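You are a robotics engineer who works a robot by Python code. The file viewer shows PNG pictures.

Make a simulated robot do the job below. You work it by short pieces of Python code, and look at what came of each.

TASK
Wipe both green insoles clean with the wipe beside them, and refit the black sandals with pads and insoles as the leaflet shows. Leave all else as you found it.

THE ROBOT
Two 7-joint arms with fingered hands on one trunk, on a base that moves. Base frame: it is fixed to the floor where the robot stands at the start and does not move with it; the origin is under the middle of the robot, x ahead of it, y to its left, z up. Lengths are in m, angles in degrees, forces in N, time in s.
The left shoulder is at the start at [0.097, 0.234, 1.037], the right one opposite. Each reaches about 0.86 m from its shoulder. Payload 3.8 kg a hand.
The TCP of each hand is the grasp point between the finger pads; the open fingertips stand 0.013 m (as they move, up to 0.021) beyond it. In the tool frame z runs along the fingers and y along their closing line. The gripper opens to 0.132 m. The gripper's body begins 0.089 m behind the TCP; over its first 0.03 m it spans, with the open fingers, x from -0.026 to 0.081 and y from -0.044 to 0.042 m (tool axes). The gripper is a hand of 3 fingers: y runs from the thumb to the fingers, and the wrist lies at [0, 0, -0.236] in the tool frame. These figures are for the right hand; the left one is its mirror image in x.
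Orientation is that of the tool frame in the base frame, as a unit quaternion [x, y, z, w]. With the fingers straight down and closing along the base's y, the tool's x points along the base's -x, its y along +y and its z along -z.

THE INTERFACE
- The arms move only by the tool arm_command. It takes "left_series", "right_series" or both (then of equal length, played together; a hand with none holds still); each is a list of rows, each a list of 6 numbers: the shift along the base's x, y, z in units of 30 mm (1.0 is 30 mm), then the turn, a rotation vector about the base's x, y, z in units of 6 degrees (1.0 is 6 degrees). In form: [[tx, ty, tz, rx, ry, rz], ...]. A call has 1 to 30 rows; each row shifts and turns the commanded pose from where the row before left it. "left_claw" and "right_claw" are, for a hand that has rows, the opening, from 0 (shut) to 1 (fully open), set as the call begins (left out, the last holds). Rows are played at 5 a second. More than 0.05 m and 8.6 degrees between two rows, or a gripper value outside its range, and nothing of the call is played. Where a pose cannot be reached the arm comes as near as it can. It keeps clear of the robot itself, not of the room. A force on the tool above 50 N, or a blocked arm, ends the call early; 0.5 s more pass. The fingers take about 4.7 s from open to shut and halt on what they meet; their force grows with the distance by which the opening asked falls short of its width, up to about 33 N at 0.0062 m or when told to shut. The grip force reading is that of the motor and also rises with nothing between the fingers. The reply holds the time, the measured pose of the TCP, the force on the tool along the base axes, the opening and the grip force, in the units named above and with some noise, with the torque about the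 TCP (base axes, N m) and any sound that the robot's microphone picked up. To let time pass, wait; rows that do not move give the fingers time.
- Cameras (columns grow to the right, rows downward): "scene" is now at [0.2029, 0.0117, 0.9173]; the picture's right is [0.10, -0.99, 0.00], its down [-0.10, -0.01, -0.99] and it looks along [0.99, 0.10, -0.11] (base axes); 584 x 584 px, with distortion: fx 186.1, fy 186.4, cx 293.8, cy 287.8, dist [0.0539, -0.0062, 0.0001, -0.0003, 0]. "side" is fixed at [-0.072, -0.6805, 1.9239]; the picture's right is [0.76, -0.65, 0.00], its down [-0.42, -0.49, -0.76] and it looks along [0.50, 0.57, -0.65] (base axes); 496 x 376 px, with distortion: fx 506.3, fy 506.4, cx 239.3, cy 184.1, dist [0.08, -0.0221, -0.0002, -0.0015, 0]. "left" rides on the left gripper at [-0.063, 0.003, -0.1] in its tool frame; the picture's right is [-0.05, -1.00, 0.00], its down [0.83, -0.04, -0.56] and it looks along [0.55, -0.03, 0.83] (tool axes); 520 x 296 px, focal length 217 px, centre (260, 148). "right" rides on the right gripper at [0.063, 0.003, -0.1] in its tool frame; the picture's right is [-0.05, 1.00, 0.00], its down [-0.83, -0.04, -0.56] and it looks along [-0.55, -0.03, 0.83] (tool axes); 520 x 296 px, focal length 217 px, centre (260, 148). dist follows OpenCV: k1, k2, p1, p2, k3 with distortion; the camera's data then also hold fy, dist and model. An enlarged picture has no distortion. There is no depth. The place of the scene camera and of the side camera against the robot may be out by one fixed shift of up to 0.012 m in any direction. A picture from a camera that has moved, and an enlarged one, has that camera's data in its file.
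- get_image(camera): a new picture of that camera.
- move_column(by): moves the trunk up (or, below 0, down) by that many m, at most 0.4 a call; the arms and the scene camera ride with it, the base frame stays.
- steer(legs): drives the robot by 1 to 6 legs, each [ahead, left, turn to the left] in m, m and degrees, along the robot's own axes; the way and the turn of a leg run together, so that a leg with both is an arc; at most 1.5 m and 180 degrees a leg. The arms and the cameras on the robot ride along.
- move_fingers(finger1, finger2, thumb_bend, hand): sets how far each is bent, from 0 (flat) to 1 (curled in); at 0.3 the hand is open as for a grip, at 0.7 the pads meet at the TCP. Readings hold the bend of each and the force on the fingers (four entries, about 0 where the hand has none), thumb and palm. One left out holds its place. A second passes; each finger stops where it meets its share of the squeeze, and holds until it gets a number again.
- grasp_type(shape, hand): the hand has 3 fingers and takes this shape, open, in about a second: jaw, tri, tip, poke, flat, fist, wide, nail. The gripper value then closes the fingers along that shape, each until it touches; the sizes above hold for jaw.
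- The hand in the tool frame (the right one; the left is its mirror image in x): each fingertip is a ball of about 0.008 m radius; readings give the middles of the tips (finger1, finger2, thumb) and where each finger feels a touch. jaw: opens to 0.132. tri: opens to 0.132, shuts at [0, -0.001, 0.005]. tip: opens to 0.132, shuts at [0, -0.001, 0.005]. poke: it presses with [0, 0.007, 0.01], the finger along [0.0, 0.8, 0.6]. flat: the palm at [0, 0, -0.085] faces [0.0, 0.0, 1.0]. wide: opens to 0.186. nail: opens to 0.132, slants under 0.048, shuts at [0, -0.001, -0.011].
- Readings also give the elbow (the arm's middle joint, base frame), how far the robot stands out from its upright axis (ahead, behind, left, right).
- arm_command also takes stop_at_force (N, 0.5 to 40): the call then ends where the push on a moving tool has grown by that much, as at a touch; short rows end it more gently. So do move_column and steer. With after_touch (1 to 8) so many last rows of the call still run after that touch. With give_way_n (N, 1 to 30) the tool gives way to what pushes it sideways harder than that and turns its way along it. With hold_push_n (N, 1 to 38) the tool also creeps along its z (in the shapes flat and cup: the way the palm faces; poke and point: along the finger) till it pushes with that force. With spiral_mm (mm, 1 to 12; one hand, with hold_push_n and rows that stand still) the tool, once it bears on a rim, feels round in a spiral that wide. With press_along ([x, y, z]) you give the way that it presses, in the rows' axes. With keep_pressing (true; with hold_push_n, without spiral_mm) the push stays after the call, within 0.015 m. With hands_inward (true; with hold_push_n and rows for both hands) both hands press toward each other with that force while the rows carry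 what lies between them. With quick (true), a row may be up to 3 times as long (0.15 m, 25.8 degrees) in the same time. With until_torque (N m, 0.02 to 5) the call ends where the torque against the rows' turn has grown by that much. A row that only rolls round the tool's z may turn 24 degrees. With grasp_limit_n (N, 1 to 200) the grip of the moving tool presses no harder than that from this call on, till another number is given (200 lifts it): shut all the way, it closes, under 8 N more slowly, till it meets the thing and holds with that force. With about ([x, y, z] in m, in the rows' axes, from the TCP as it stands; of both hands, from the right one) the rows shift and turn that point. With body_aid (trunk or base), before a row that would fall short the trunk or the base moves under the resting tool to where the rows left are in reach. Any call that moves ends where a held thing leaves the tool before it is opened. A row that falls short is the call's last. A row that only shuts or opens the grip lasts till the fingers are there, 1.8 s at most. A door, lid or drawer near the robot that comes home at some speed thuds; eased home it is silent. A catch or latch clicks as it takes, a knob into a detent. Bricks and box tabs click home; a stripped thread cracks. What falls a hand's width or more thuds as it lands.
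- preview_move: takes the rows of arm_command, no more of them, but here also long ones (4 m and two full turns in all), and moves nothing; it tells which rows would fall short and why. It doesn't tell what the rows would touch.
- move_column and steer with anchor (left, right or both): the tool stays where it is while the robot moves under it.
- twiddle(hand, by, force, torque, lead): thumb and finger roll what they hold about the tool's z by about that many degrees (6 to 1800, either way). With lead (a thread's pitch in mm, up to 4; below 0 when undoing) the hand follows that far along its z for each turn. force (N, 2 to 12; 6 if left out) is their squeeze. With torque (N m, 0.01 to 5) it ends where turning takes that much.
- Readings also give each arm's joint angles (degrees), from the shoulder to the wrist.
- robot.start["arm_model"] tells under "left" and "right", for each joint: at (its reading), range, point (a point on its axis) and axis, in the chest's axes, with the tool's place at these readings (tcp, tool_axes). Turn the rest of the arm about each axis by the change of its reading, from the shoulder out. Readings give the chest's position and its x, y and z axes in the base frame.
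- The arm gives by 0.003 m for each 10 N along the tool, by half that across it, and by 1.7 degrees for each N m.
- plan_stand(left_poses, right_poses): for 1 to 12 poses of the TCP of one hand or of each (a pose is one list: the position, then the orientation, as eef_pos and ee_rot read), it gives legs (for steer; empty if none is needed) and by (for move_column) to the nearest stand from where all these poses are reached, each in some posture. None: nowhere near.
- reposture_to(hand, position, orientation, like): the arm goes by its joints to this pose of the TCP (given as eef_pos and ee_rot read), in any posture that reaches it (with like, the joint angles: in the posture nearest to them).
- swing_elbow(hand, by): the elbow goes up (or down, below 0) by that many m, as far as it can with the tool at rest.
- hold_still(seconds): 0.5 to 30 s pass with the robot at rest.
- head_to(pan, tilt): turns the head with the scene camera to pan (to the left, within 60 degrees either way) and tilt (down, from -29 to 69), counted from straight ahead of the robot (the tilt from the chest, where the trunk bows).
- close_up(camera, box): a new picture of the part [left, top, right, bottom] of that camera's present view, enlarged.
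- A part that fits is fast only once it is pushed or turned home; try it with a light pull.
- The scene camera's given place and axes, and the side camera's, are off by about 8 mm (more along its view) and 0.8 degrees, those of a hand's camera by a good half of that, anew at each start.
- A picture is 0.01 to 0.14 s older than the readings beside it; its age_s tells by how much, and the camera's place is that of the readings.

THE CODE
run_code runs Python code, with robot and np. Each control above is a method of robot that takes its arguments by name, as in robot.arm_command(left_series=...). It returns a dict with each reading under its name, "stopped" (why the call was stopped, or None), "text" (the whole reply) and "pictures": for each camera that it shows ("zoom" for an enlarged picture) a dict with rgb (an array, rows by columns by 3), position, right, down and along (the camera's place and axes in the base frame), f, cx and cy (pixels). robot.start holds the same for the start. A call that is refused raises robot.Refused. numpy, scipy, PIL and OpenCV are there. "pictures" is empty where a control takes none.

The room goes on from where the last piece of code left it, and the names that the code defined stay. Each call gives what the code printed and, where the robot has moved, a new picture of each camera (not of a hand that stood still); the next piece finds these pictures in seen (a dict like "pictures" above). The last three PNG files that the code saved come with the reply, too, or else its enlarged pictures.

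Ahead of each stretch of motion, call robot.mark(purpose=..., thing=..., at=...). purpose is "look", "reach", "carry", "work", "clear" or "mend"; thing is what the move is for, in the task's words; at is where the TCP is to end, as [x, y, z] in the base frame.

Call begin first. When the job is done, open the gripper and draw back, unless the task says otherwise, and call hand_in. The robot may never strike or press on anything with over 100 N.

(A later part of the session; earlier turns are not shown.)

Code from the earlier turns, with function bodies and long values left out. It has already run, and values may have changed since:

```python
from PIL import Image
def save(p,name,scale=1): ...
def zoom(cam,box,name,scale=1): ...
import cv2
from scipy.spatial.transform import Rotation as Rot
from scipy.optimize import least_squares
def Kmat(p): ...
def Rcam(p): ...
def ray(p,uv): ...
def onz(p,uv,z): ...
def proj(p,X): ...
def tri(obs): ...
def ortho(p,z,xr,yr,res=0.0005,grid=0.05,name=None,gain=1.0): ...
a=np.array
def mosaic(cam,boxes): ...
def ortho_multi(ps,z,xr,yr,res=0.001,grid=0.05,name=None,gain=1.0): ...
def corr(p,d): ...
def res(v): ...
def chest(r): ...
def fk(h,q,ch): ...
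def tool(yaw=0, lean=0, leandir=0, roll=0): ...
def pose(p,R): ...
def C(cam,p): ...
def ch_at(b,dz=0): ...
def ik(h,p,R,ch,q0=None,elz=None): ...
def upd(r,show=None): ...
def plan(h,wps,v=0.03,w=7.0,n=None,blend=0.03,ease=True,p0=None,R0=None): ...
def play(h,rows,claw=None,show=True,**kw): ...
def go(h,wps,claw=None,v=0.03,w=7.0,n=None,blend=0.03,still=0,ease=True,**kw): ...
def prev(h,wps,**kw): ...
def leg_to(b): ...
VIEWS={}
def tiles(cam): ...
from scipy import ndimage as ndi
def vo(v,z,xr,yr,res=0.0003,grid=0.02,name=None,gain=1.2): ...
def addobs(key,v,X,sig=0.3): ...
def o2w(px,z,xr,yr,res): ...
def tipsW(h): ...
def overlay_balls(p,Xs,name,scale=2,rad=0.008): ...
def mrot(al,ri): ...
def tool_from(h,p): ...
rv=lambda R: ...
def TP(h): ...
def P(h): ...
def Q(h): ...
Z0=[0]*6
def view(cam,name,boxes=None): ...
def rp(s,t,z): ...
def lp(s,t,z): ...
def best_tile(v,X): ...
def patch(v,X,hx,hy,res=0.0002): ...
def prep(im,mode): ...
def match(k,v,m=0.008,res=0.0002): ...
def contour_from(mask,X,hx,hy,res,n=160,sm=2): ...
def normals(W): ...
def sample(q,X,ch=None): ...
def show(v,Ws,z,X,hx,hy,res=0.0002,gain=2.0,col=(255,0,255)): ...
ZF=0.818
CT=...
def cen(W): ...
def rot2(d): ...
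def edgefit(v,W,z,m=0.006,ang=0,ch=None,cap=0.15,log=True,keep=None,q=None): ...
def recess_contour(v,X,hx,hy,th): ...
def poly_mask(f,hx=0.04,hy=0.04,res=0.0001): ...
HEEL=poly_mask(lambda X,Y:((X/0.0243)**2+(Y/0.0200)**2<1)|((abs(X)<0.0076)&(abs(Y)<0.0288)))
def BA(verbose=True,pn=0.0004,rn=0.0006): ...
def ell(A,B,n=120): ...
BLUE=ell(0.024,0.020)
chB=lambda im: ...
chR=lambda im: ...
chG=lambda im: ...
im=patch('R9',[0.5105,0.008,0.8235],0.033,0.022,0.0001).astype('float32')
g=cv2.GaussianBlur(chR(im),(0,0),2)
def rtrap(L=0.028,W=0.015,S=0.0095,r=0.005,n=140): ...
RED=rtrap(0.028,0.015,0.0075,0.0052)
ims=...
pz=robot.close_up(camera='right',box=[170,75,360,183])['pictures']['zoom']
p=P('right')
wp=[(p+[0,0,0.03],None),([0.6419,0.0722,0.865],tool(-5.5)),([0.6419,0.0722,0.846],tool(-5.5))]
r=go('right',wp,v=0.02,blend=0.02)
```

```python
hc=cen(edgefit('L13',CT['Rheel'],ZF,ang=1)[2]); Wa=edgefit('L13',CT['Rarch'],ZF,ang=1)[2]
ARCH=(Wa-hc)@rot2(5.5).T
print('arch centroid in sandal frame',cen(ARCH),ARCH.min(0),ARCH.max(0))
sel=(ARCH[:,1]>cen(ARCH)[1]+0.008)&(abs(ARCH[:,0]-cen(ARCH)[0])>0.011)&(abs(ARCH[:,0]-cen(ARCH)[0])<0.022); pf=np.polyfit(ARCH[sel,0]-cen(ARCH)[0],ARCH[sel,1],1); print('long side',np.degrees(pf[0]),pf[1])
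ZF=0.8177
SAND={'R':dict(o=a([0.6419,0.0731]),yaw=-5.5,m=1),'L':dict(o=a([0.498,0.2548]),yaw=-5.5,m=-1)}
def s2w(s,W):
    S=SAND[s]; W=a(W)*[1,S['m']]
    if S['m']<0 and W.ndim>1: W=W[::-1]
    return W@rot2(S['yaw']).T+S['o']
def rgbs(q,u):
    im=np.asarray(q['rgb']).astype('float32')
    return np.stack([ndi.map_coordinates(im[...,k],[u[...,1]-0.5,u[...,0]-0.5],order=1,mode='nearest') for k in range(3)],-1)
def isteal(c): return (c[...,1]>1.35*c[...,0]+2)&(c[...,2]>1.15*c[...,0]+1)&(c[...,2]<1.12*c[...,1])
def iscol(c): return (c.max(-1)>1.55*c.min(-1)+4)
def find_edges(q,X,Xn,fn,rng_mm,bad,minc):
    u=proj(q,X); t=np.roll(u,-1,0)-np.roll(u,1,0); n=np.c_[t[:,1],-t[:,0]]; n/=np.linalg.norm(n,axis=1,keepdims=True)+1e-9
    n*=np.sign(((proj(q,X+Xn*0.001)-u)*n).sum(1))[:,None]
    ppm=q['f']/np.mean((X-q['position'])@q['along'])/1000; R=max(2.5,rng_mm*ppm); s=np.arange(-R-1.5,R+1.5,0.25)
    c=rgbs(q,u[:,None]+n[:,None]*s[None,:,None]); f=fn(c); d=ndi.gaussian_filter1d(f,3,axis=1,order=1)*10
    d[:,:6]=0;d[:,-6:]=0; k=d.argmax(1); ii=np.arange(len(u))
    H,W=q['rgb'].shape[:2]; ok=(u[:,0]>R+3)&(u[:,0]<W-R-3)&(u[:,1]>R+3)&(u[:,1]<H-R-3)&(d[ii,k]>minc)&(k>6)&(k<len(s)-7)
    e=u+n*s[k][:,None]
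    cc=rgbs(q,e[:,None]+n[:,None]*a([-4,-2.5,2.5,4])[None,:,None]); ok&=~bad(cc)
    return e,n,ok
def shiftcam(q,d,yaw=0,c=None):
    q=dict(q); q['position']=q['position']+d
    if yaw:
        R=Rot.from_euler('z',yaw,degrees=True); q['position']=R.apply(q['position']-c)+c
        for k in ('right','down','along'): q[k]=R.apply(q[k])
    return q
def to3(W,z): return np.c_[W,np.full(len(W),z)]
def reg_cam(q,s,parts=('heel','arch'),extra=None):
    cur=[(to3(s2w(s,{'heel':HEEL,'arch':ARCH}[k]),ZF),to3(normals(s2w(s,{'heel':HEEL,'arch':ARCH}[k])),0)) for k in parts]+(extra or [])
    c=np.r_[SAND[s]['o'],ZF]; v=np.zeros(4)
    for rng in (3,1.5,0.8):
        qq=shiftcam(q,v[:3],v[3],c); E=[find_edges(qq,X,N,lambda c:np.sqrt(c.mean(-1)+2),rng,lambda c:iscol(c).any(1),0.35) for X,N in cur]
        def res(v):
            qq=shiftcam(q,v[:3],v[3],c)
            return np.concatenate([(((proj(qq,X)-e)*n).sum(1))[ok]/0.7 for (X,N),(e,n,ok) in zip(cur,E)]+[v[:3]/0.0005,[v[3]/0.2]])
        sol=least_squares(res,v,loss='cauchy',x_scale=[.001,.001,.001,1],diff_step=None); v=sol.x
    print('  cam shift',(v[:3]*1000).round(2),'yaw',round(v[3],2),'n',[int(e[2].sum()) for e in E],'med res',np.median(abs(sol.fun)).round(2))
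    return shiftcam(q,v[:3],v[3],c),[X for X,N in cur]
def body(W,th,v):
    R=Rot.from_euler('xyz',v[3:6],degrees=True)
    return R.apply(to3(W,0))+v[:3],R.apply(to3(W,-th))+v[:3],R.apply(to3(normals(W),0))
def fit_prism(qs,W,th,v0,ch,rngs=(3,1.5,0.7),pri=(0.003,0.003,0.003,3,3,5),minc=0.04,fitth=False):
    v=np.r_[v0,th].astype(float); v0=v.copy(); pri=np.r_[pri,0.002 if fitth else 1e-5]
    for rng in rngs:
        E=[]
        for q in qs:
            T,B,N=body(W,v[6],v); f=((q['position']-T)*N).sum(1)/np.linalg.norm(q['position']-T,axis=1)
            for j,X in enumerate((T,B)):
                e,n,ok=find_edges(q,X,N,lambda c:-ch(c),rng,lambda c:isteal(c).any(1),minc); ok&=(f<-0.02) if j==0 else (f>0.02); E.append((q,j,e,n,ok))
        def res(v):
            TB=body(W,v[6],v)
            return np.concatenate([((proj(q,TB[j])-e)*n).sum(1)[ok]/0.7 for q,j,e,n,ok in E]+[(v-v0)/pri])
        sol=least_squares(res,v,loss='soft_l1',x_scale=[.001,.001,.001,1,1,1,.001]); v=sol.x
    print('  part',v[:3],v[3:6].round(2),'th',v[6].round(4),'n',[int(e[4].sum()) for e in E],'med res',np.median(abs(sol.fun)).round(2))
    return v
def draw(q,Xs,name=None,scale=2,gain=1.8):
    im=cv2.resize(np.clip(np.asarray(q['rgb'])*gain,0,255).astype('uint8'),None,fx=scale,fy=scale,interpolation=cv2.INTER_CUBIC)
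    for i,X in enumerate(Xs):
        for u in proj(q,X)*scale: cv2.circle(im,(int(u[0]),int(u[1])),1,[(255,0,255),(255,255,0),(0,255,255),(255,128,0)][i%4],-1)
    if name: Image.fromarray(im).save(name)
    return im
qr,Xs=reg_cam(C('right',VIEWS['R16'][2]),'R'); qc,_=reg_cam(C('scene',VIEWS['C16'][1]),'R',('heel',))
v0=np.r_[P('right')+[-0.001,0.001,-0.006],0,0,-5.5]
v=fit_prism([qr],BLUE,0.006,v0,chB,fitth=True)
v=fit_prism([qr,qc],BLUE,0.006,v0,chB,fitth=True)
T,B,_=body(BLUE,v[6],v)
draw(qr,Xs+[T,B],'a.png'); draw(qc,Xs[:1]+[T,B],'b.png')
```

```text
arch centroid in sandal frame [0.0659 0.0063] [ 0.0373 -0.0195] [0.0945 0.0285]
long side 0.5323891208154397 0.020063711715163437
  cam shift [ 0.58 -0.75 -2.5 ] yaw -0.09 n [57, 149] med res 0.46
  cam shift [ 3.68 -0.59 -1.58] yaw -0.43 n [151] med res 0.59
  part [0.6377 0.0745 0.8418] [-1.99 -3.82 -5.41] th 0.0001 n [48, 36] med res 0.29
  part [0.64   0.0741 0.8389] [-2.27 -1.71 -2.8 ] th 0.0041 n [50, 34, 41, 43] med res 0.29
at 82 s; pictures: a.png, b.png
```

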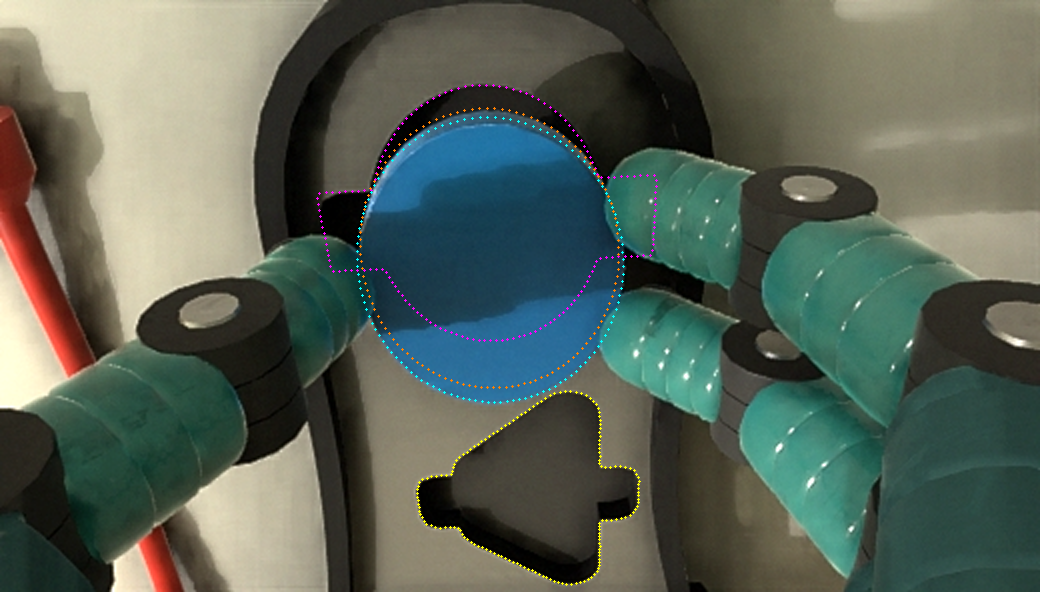

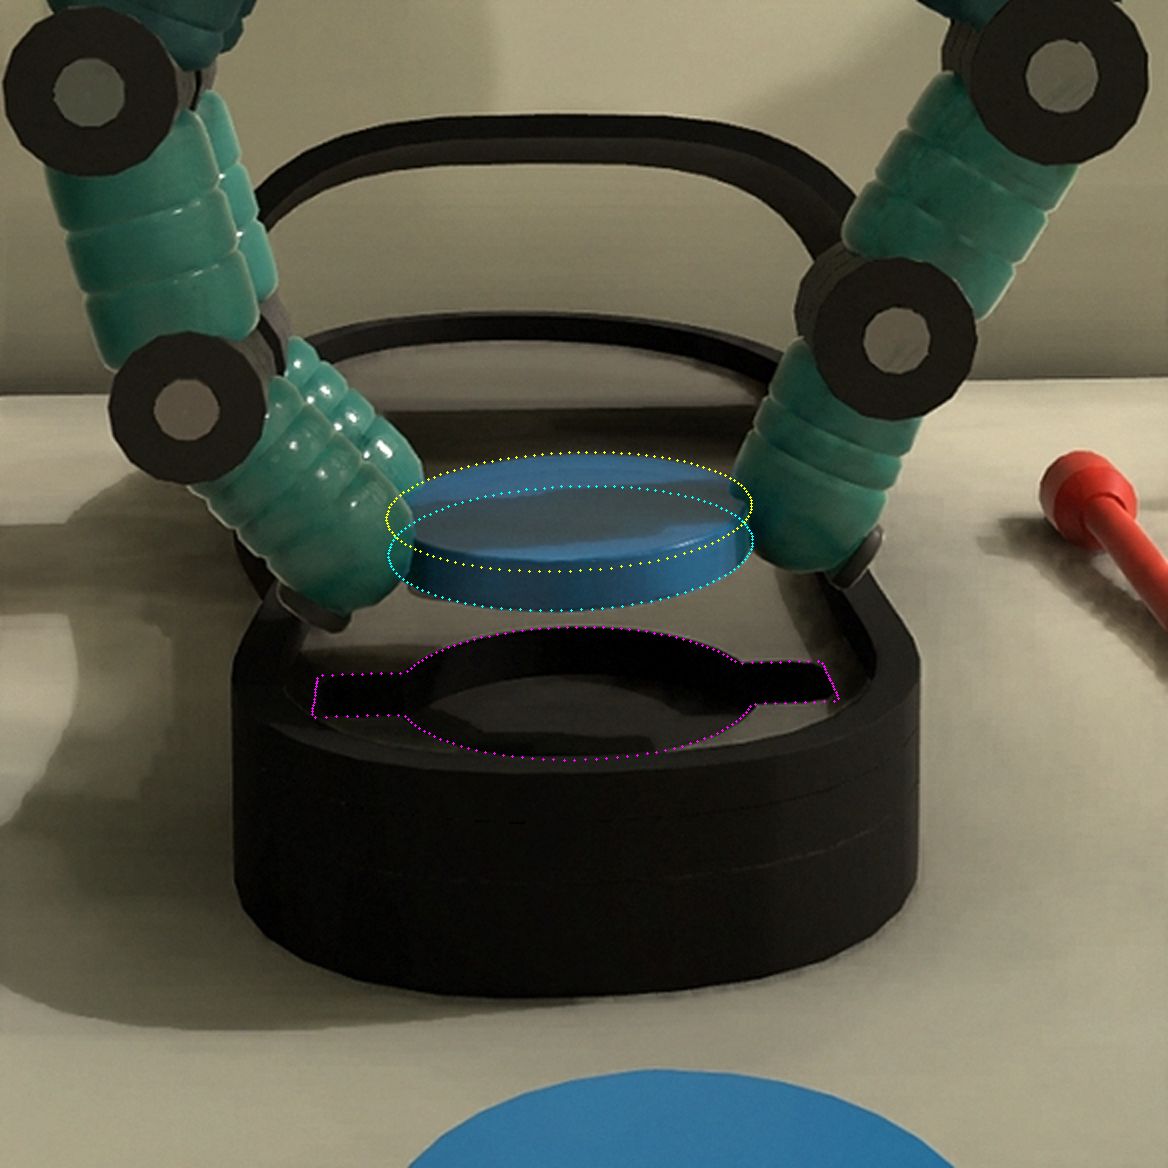

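```python
chB=lambda im:(im[...,2]-im[...,0])/100.
chR=lambda im:(im[...,0]-im[...,1])/100.
# recess size from the clear view
q=best_tile('L13',to3(CT['Rheel'],ZF)); W=ell(0.0243,0.020)@rot2(-5.5).T+hc
e,n,ok=find_edges(q,to3(W,ZF),to3(normals(W),0),lambda c:c.mean(-1)/10,1.2,lambda c:iscol(c).any(1),1.0)
E=(onz(q,e,ZF)[:,:2]-hc)@rot2(5.5).T; ok&=abs(E[:,0])>0.009
s=least_squares(lambda v:(np.hypot((E[ok,0]-v[0])/v[2],(E[ok,1]-v[1])/v[3])-1)*22,[0,0,0.024,0.02],x_scale=0.001); print('heel recess',s.x*1000,np.std(s.fun))
q=C('right',VIEWS['R15'][5]); print(fit_prism([C('right',pz)],BLUE,0.005,[0.512,-0.065,0.8235,0,0,1.3],chB,pri=(0.003,0.003,0.003,.01,.01,5)))
HA,HB=s.x[2:]
HEEL=poly_mask(lambda X,Y:((X/HA)**2+(Y/HB)**2<1)|((abs(X)<0.0074)&(abs(Y)<0.0288)&(np.hypot(np.clip(abs(X)-0.0044,0,1),np.clip(abs(Y)-0.0258,0,1))<0.003)))
qr,Xs=reg_cam(C('right',VIEWS['R16'][2]),'R'); qc,_=reg_cam(C('scene',VIEWS['C16'][1]),'R',('heel',))
v=fit_prism([qr],BLUE,0.005,v0,chB)
v=fit_prism([qr,qc],BLUE,0.005,v0,chB,fitth=True)
v=fit_prism([qr,qc],BLUE,0.005,v0,chB)
T,B,_=body(BLUE,v[6],v)
draw(qr,Xs+[T,B],'a.png'); draw(qc,Xs[:1]+[T,B],'b.png')
```

```text
heel recess [-0.1576 -0.0999 24.6331 20.6447] 0.053322111002333486
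  part [ 0.5114 -0.065   0.8242] [-0.   -0.    0.97] th 0.005 n [72, 41] med res 0.25
[ 0.5114 -0.065   0.8242 -0.0001 -0.0005  0.9706  0.005 ]
  cam shift [-0.   -0.67 -1.93] yaw -0.11 n [60, 151] med res 0.35
  cam shift [-0.33  0.07 -0.32] yaw -0.37 n [159] med res 0.38
  part [0.6414 0.0743 0.839 ] [-5.5   3.83  1.5 ] th 0.005 n [49, 35] med res 0.62
  part [0.6399 0.0742 0.8393] [-1.97 -1.13 -5.07] th 0.0048 n [50, 33, 41, 44] med res 0.24
  part [0.6399 0.0742 0.8394] [-1.96 -0.76 -5.05] th 0.005 n [49, 35, 42, 44] med res 0.25
at 82 s; pictures: a.png, b.png
```

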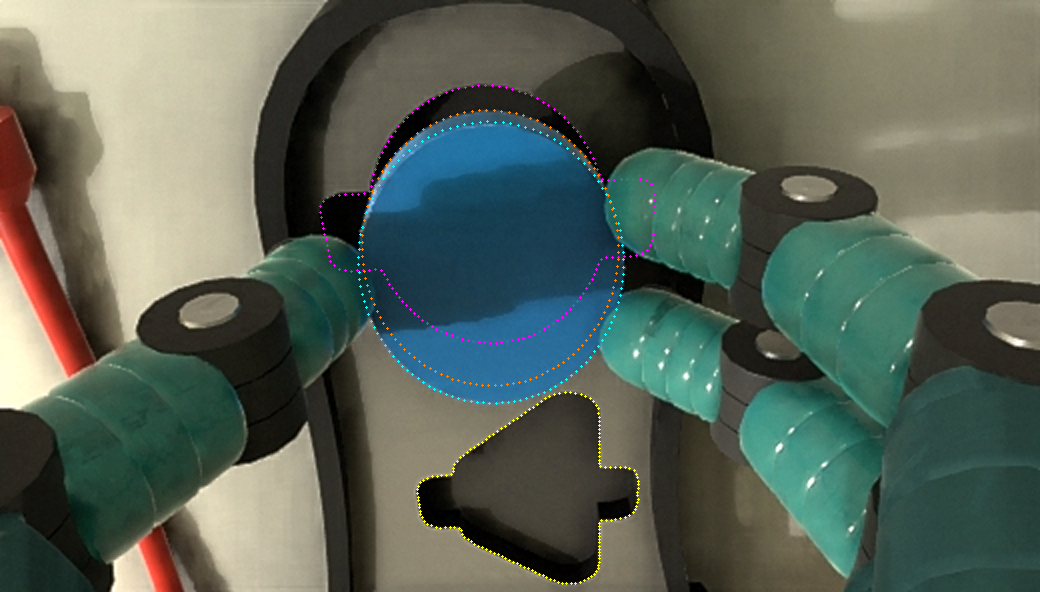

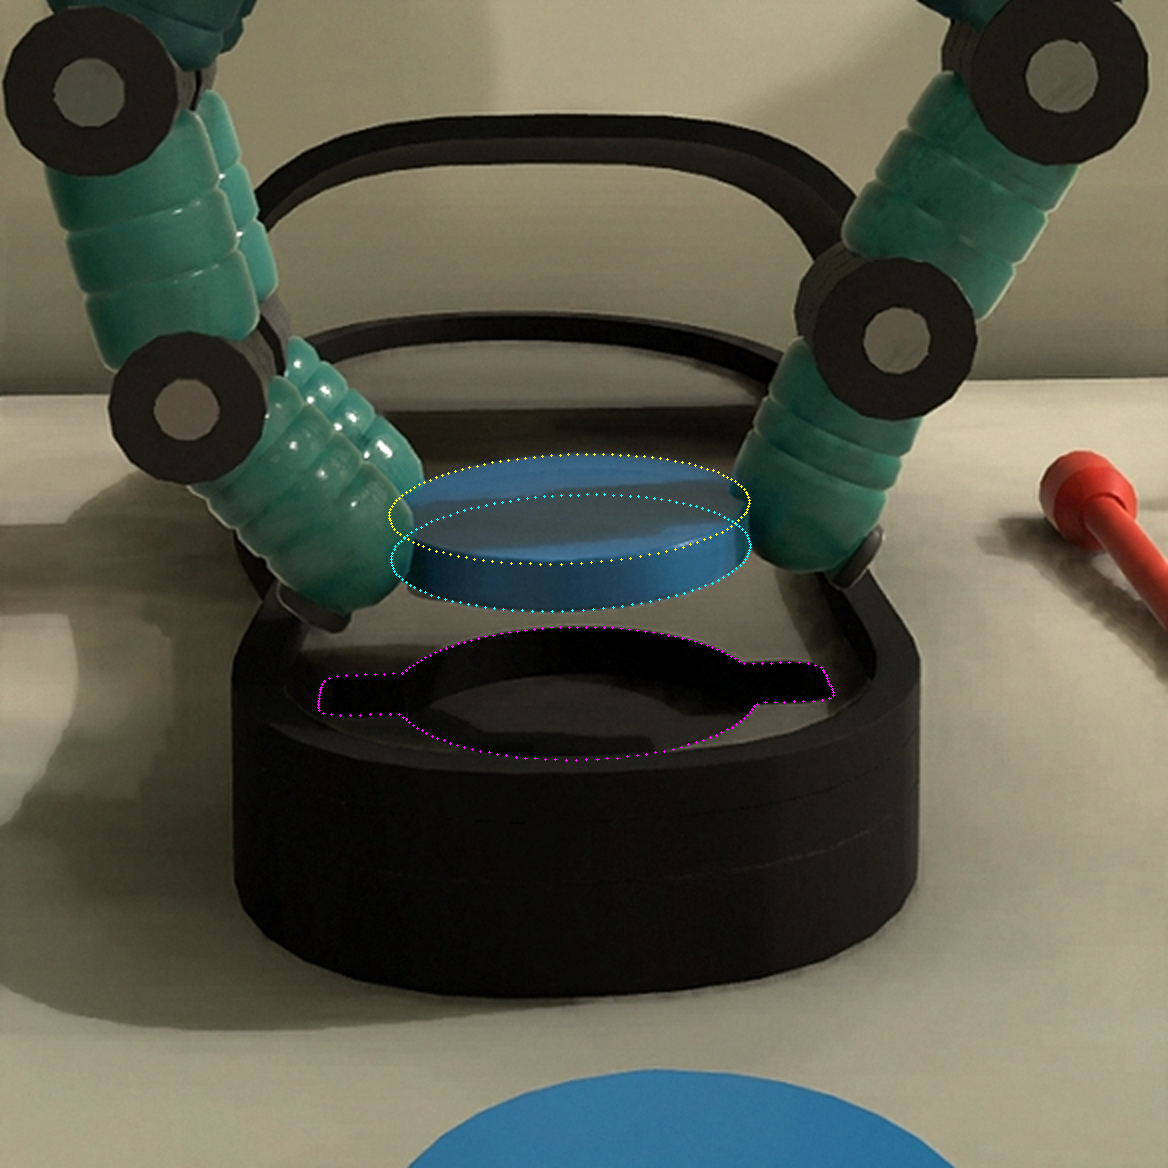

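```python
def row(d,rot=(0,0,0)): return [float(x) for x in np.r_[a(d)/0.03,a(rot)/6.]]
def measure(s,W,ch,v0,parts_r,parts_c,cbox,rbox=[130,60,400,214],th=0.005,pri=(0.003,0.003,0.003,3,3,5)):
    pr=robot.close_up(camera='right',box=rbox)['pictures']['zoom']; pc=robot.close_up(camera='scene',box=cbox)['pictures']['zoom']
    qr,Xs=reg_cam(C('right',pr),s,parts_r); qc,Xc=reg_cam(C('scene',pc),s,parts_c)
    v=fit_prism([qr,qc],W,th,v0,ch,pri=pri); T,B,_=body(W,v[6],v)
    draw(qr,Xs+[T,B],'a.png'); draw(qc,Xc+[T,B],'b.png',1.6); return v
r=play('right',[row([0.0019,-0.0011,-0.004])]+[row([0,0,-0.0012])]*8,stop_at_force=1.5)
dz=r['right_eef_pos'][2]-0.8436
v=measure('R',BLUE,chB,[0.6418,0.073,0.8394+dz,-2,-0.8,-5],('heel','arch'),('heel',),[240,280,320,360])
```

```text
right t 84.2 pos [0.6433, 0.0704, 0.8351] rv [ 0.1 -0.1 -5.5] F [0.2, 0.8, -0.2] w 0.0359 ff [2.6, 2.2, 0.0, 0.0, 5.4, 0.0] stop stopped in row 9 (right hand): the force on the tool changed by as much as was asked; the commanded pose now lies on the row's line, as far along as the tool got
   > right joints allow a turn about the tool's z of: [190.0, -150.0]
   > stopped in row 9 (right hand): the force on the tool changed by as much as was asked; the commanded pose now lies on the row's line, as far along as the tool got
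  cam shift [-0.85 -0.48 -1.49] yaw -0.09 n [48, 125] med res 0.32
  cam shift [ 1.19 -0.14 -0.84] yaw -0.01 n [90] med res 0.44
  part [0.642  0.0723 0.8288] [-2.31 -0.66 -4.38] th 0.005 n [49, 31, 41, 43] med res 0.29
at 84 s; pictures: scene, right, side, a.png, b.png
```

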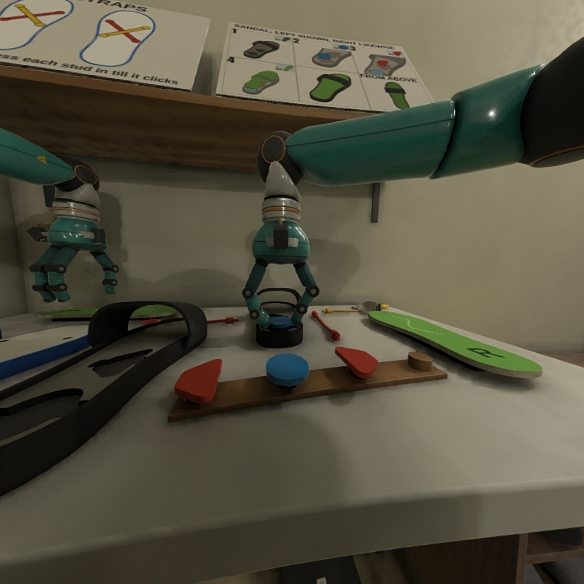

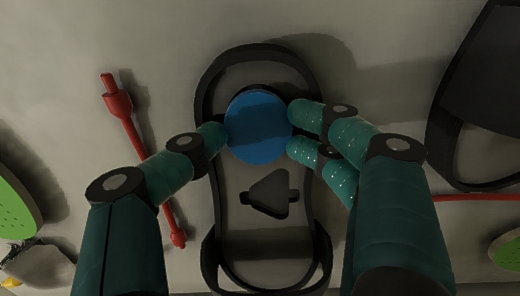

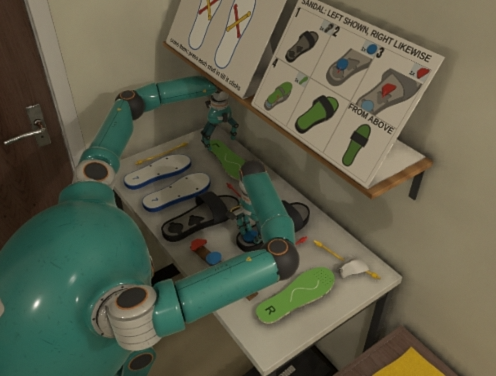

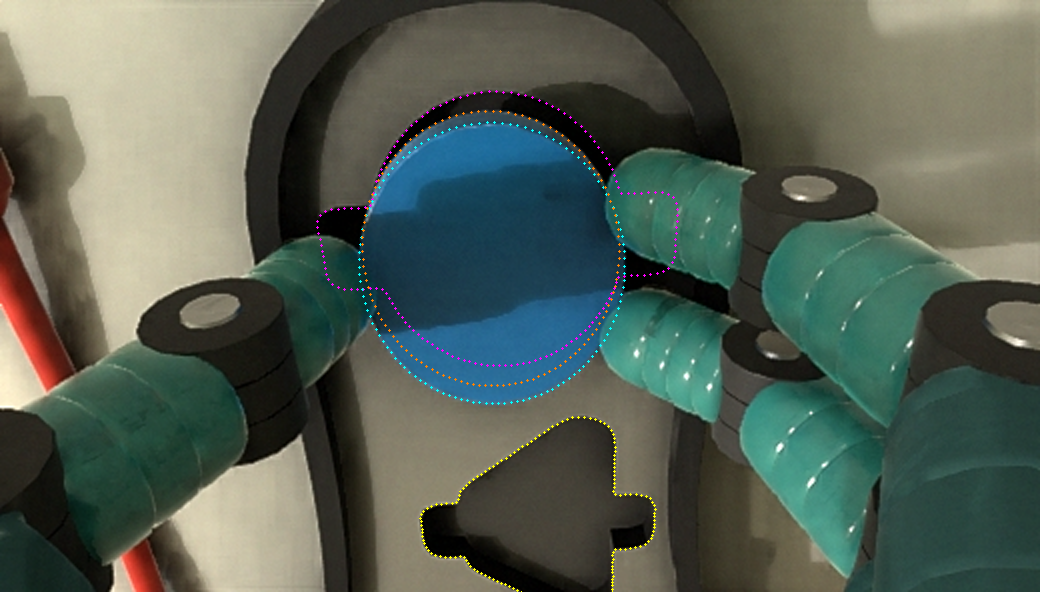

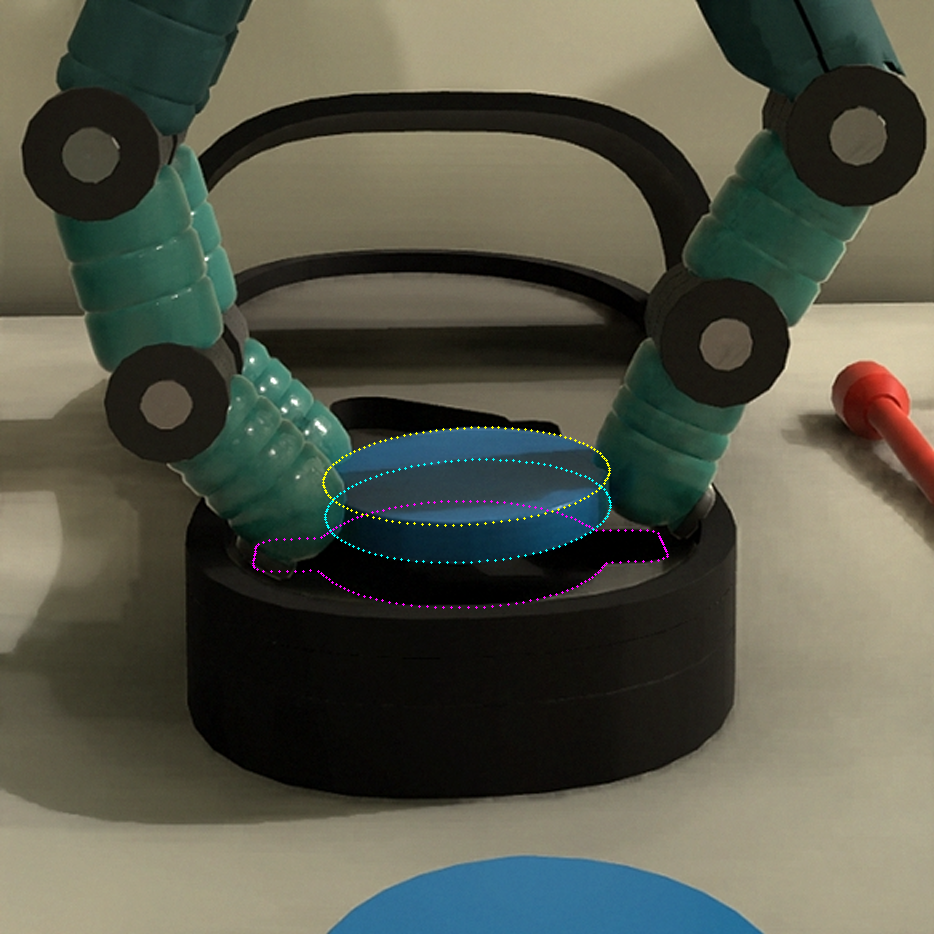

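```python
r=play('right',[row([-0.0001,0.0008,0.0008])])
v=measure('R',BLUE,chB,[0.6418,0.073,0.8296,-2,-0.8,-5],('heel','arch'),('heel',),[240,280,320,360])
if abs(v[0]-0.6418)<0.0006 and abs(v[1]-0.0732)<0.0006:
    r=play('right',[Z0]*2,claw=0.305)
    v=measure('R',BLUE,chB,[0.6418,0.073,0.820,0,0,-5],('heel','arch'),('heel',),[240,280,320,360])
```

```text
right t 84.6 pos [0.6433, 0.0703, 0.8333] rv [ 0.1 -0.1 -5.5] F [0.7, 0.6, -0.2] w 0.0359 ff [2.4, 2.1, 0.0, 0.1, 4.3, 0.0] stop None
   > right joints allow a turn about the tool's z of: [190.0, -150.0]
  cam shift [ 0.75  0.65 -1.58] yaw -0.03 n [49, 128] med res 0.35
  cam shift [ 0.13  0.03 -0.5 ] yaw -0.05 n [91] med res 0.65
  part [0.6425 0.0722 0.8296] [-3.2  -0.5   2.38] th 0.005 n [38, 34, 41, 41] med res 0.42
at 85 s; pictures: scene, side, a.png, b.png
```

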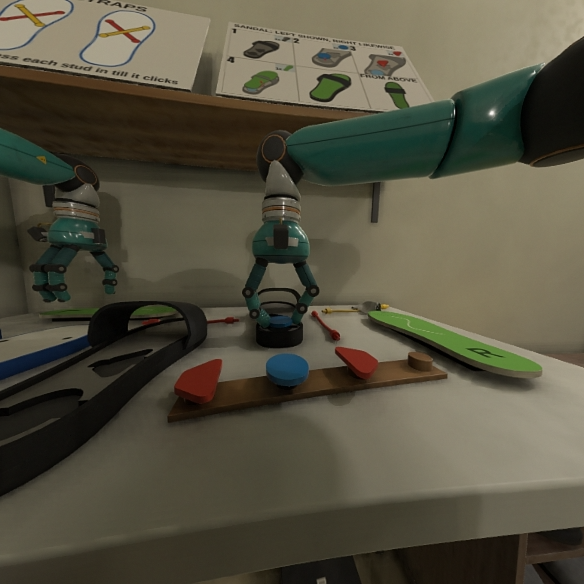

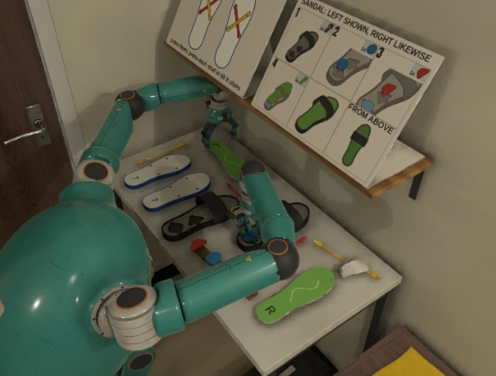

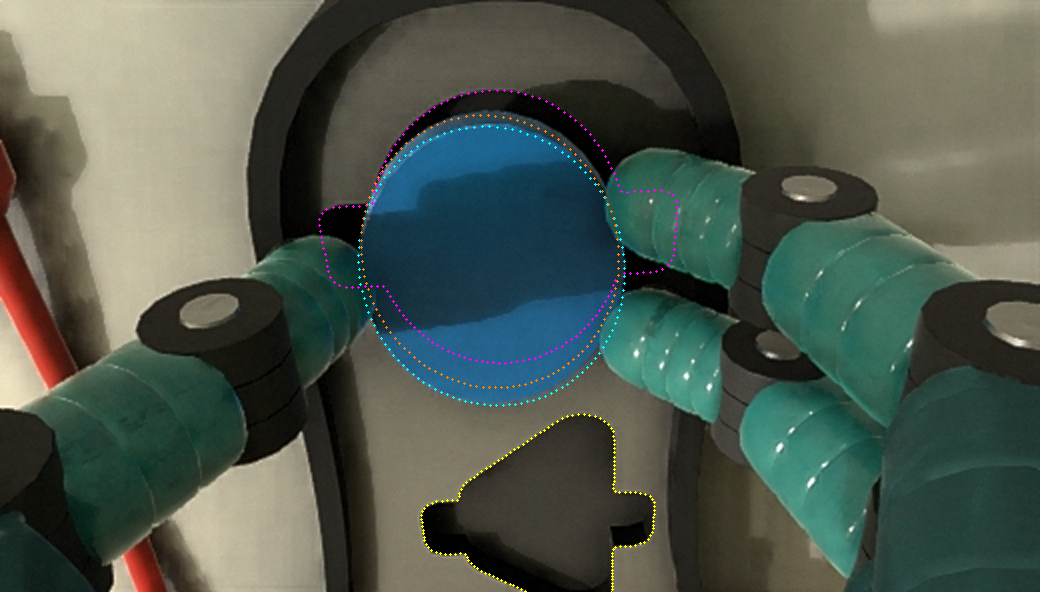

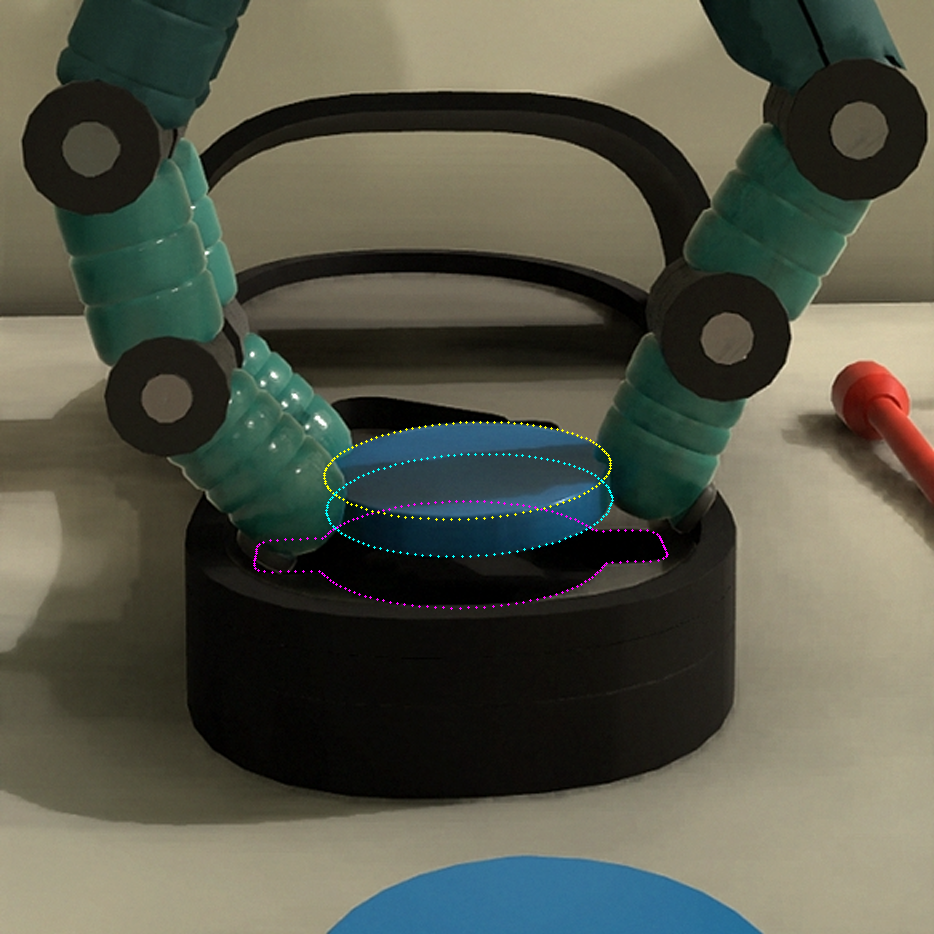

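```python
chB=lambda im:np.sqrt(np.clip(im[...,2]-im[...,0]+12,0,None))/8.
r=play('right',[row([0,0.0009,0])])
v=measure('R',BLUE,chB,[0.6420,0.073,0.8296,-2,-0.8,-5],('heel','arch'),('heel',),[240,280,320,360],pri=(0.003,0.003,0.003,.3,.3,.3))
if abs(v[0]-0.6418)<0.0006 and abs(v[1]-0.0732)<0.0006:
    r=play('right',[Z0]*2,claw=0.305)
    v=measure('R',BLUE,chB,[0.6418,0.073,0.820,0,0,-5],('heel','arch'),('heel',),[240,280,320,360])
```

```text
right t 85.0 pos [0.6431, 0.0719, 0.8342] rv [ 0.1 -0.1 -5.5] F [-0.3, 0.3, 0.0] w 0.0359 ff [2.5, 2.1, 0.1, 0.0, 4.5, 0.0] stop None
   > right joints allow a turn about the tool's z of: [190.0, -150.0]
  cam shift [-0.71 -0.31 -2.17] yaw -0.13 n [60, 128] med res 0.35
  cam shift [ 0.25 -0.03 -0.55] yaw -0.07 n [91] med res 0.66
  part [0.6421 0.0729 0.8298] [-2.19 -1.07 -4.67] th 0.005 n [49, 36, 40, 41] med res 0.24
right t 86.0 pos [0.6431, 0.0722, 0.8343] rv [ 0.1 -0.2 -5.5] F [0.3, 0.0, -0.2] w 0.0386 ff [0.1, 0.0, 0.0, 0.0, 0.4, 0.0] stop None
   > right joints allow a turn about the tool's z of: [190.0, -150.0]
  cam shift [-0.85 -0.12 -1.89] yaw -0.16 n [20, 129] med res 0.34
  cam shift [ 0.54 -0.07 -0.51] yaw -1.02 n [59] med res 0.38
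  part [0.6414 0.0729 0.8203] [ 0.01  6.73 -7.97] th 0.005 n [69, 46, 57, 40] med res 0.98
at 86 s; pictures: scene, side, a.png, b.png
```

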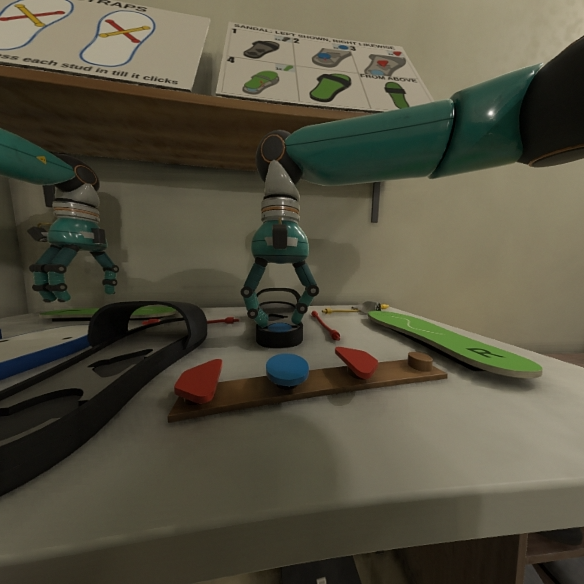

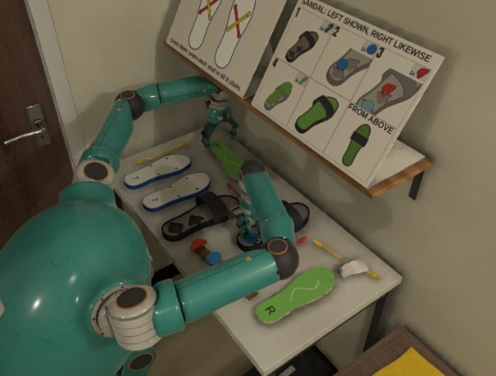

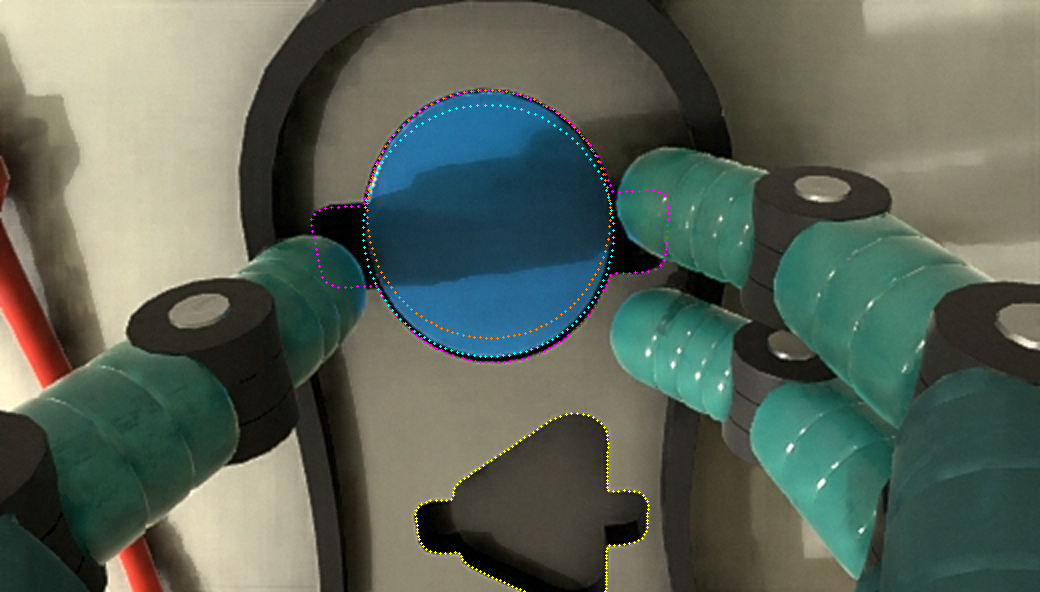

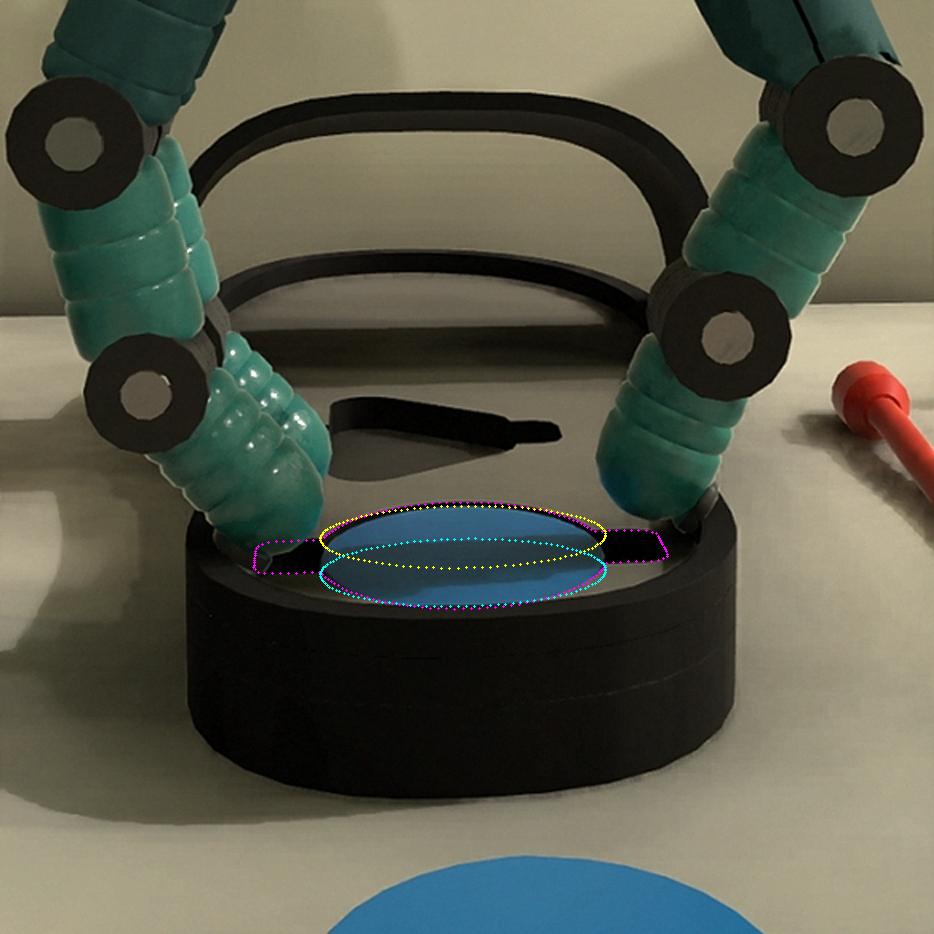

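```python
robot.mark(purpose='work',thing='press the blue pad home',at=[0.642,0.073,0.83])
r=play('right',[Z0]*2,claw=0.1,grasp_limit_n=20)
r=play('right',[row([0,0,-0.0015])]*6,stop_at_force=12)
print([l for l in r['text'].split('\n') if 'sound' in l or 'click' in l])
pc=zoom('scene',[250,300,310,355],'a.png',1.5)
```

```text
right t 87.4 pos [0.6431, 0.0719, 0.8342] rv [ 0.1 -0.1 -5.5] F [0.2, 0.5, 1.0] w 0.0137 ff [0.0, 0.0, 0.0, 0.0, 0.1, 0.1] stop None
   > right joints allow a turn about the tool's z of: [190.0, -150.0]
right t 89.4 pos [0.6442, 0.0725, 0.8324] rv [ 0.1 -0.2 -5.5] F [0.6, 0.2, 2.0] w 0.0132 ff [1.3, 0.1, 0.0, 0.0, 0.9, 0.0] stop stopped in row 6 (right hand): the force on the tool changed by as much as was asked; the commanded pose now lies on the row's line, as far along as the tool got
   > right joints allow a turn about the tool's z of: [190.0, -150.0]
   > stopped in row 6 (right hand): the force on the tool changed by as much as was asked; the commanded pose now lies on the row's line, as far along as the tool got
[]
at 89 s; pictures: scene, right, side, a.png
```

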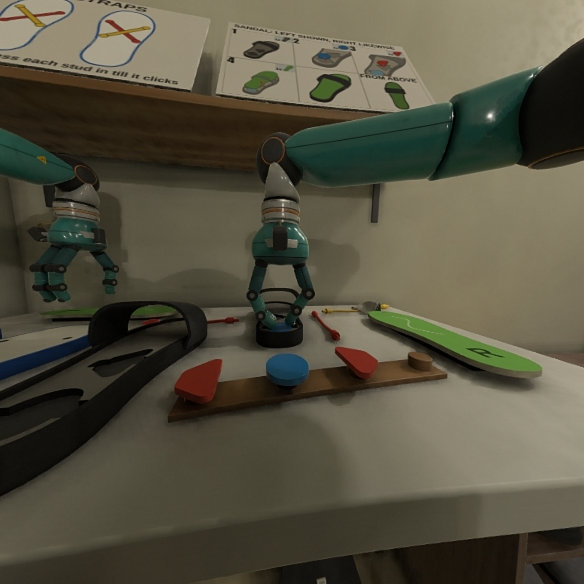

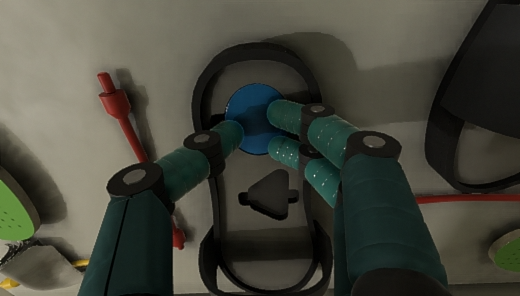

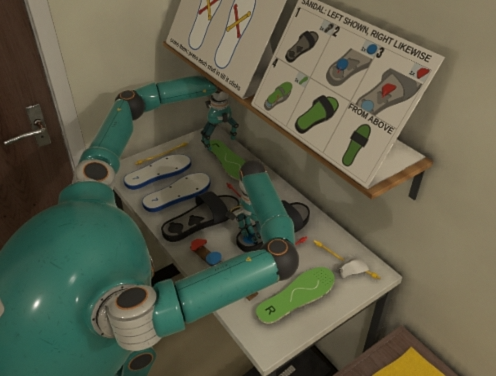

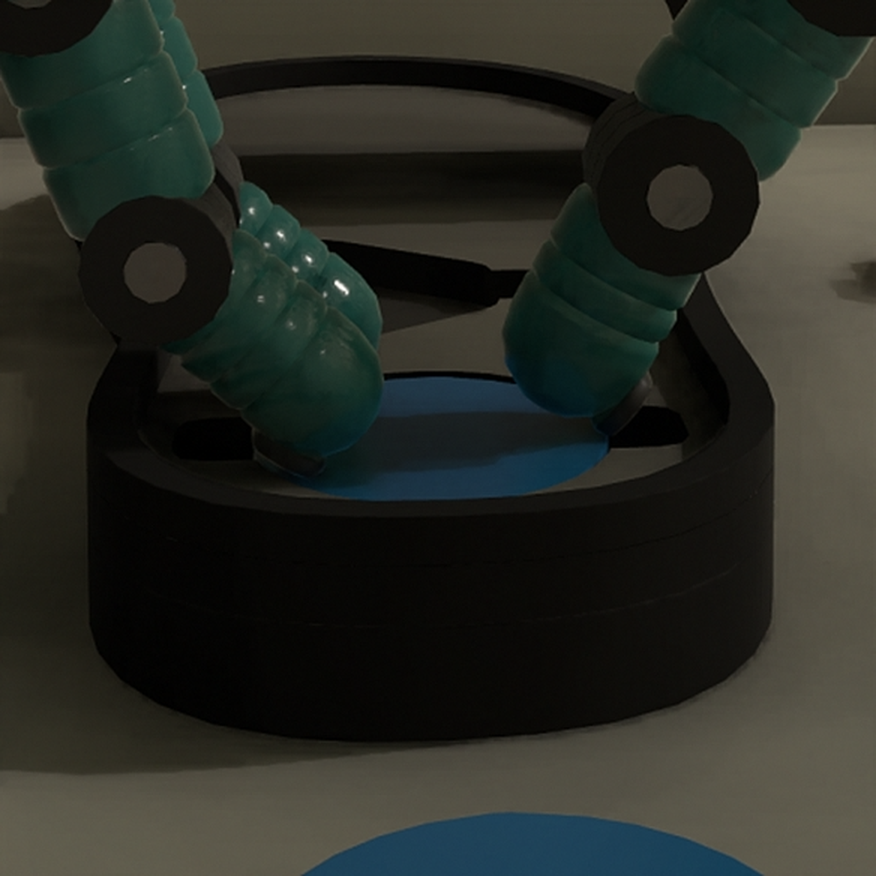

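```python
robot.mark(purpose='reach',thing='red pad for the right sandal',at=[0.5105,0.008,0.831])
p=P('right')
wp=[(p+[0,0,0.03],None),([0.5105,0.008,0.862],tool(1.3)),([0.5105,0.008,0.843],tool(1.3))]
r=go('right',wp,claw=0.33,v=0.02,blend=0.02)
def at_rack(W,ch,v0,cbox):
    pr=robot.close_up(camera='right',box=[165,60,355,168])['pictures']['zoom']; qr=C('right',pr)
    v=fit_prism([qr],W,0.005,v0,ch,rngs=(4,2,1,0.7),pri=(0.005,0.005,0.003,.01,.01,5)); T,B,_=body(W,v[6],v); draw(qr,[T,B],'a.png')
    print('pad - tcp',(v[:3]-P('right'))*1000,'tool',rv(Q('right')))
    return v
chR=lambda im:np.sqrt(np.clip(im[...,0]-1.6*im[...,1]+25,0,None))/8.
v=at_rack(RED,chR,[0.5105,0.008,0.824,0,0,1.3],None)
```

```text
right t 92.2 pos [0.5087, 0.0085, 0.8413] rv [0.  0.1 0.9] F [-0.1, 0.9, -0.5] w 0.0436 ff [0.0, 0.0, 0.0, 0.0, 0.0, 0.0] stop None
   > right joints allow a turn about the tool's z of: [180.0, -160.0]
  part [0.5096 0.0108 0.8272] [-0.   -0.    1.42] th 0.005 n [102, 33] med res 1.16
pad - tcp [ -0.1157  -0.478  -14.9424] tool [0.01 0.08 0.93]
at 92 s; pictures: scene, right, side, a.png
```

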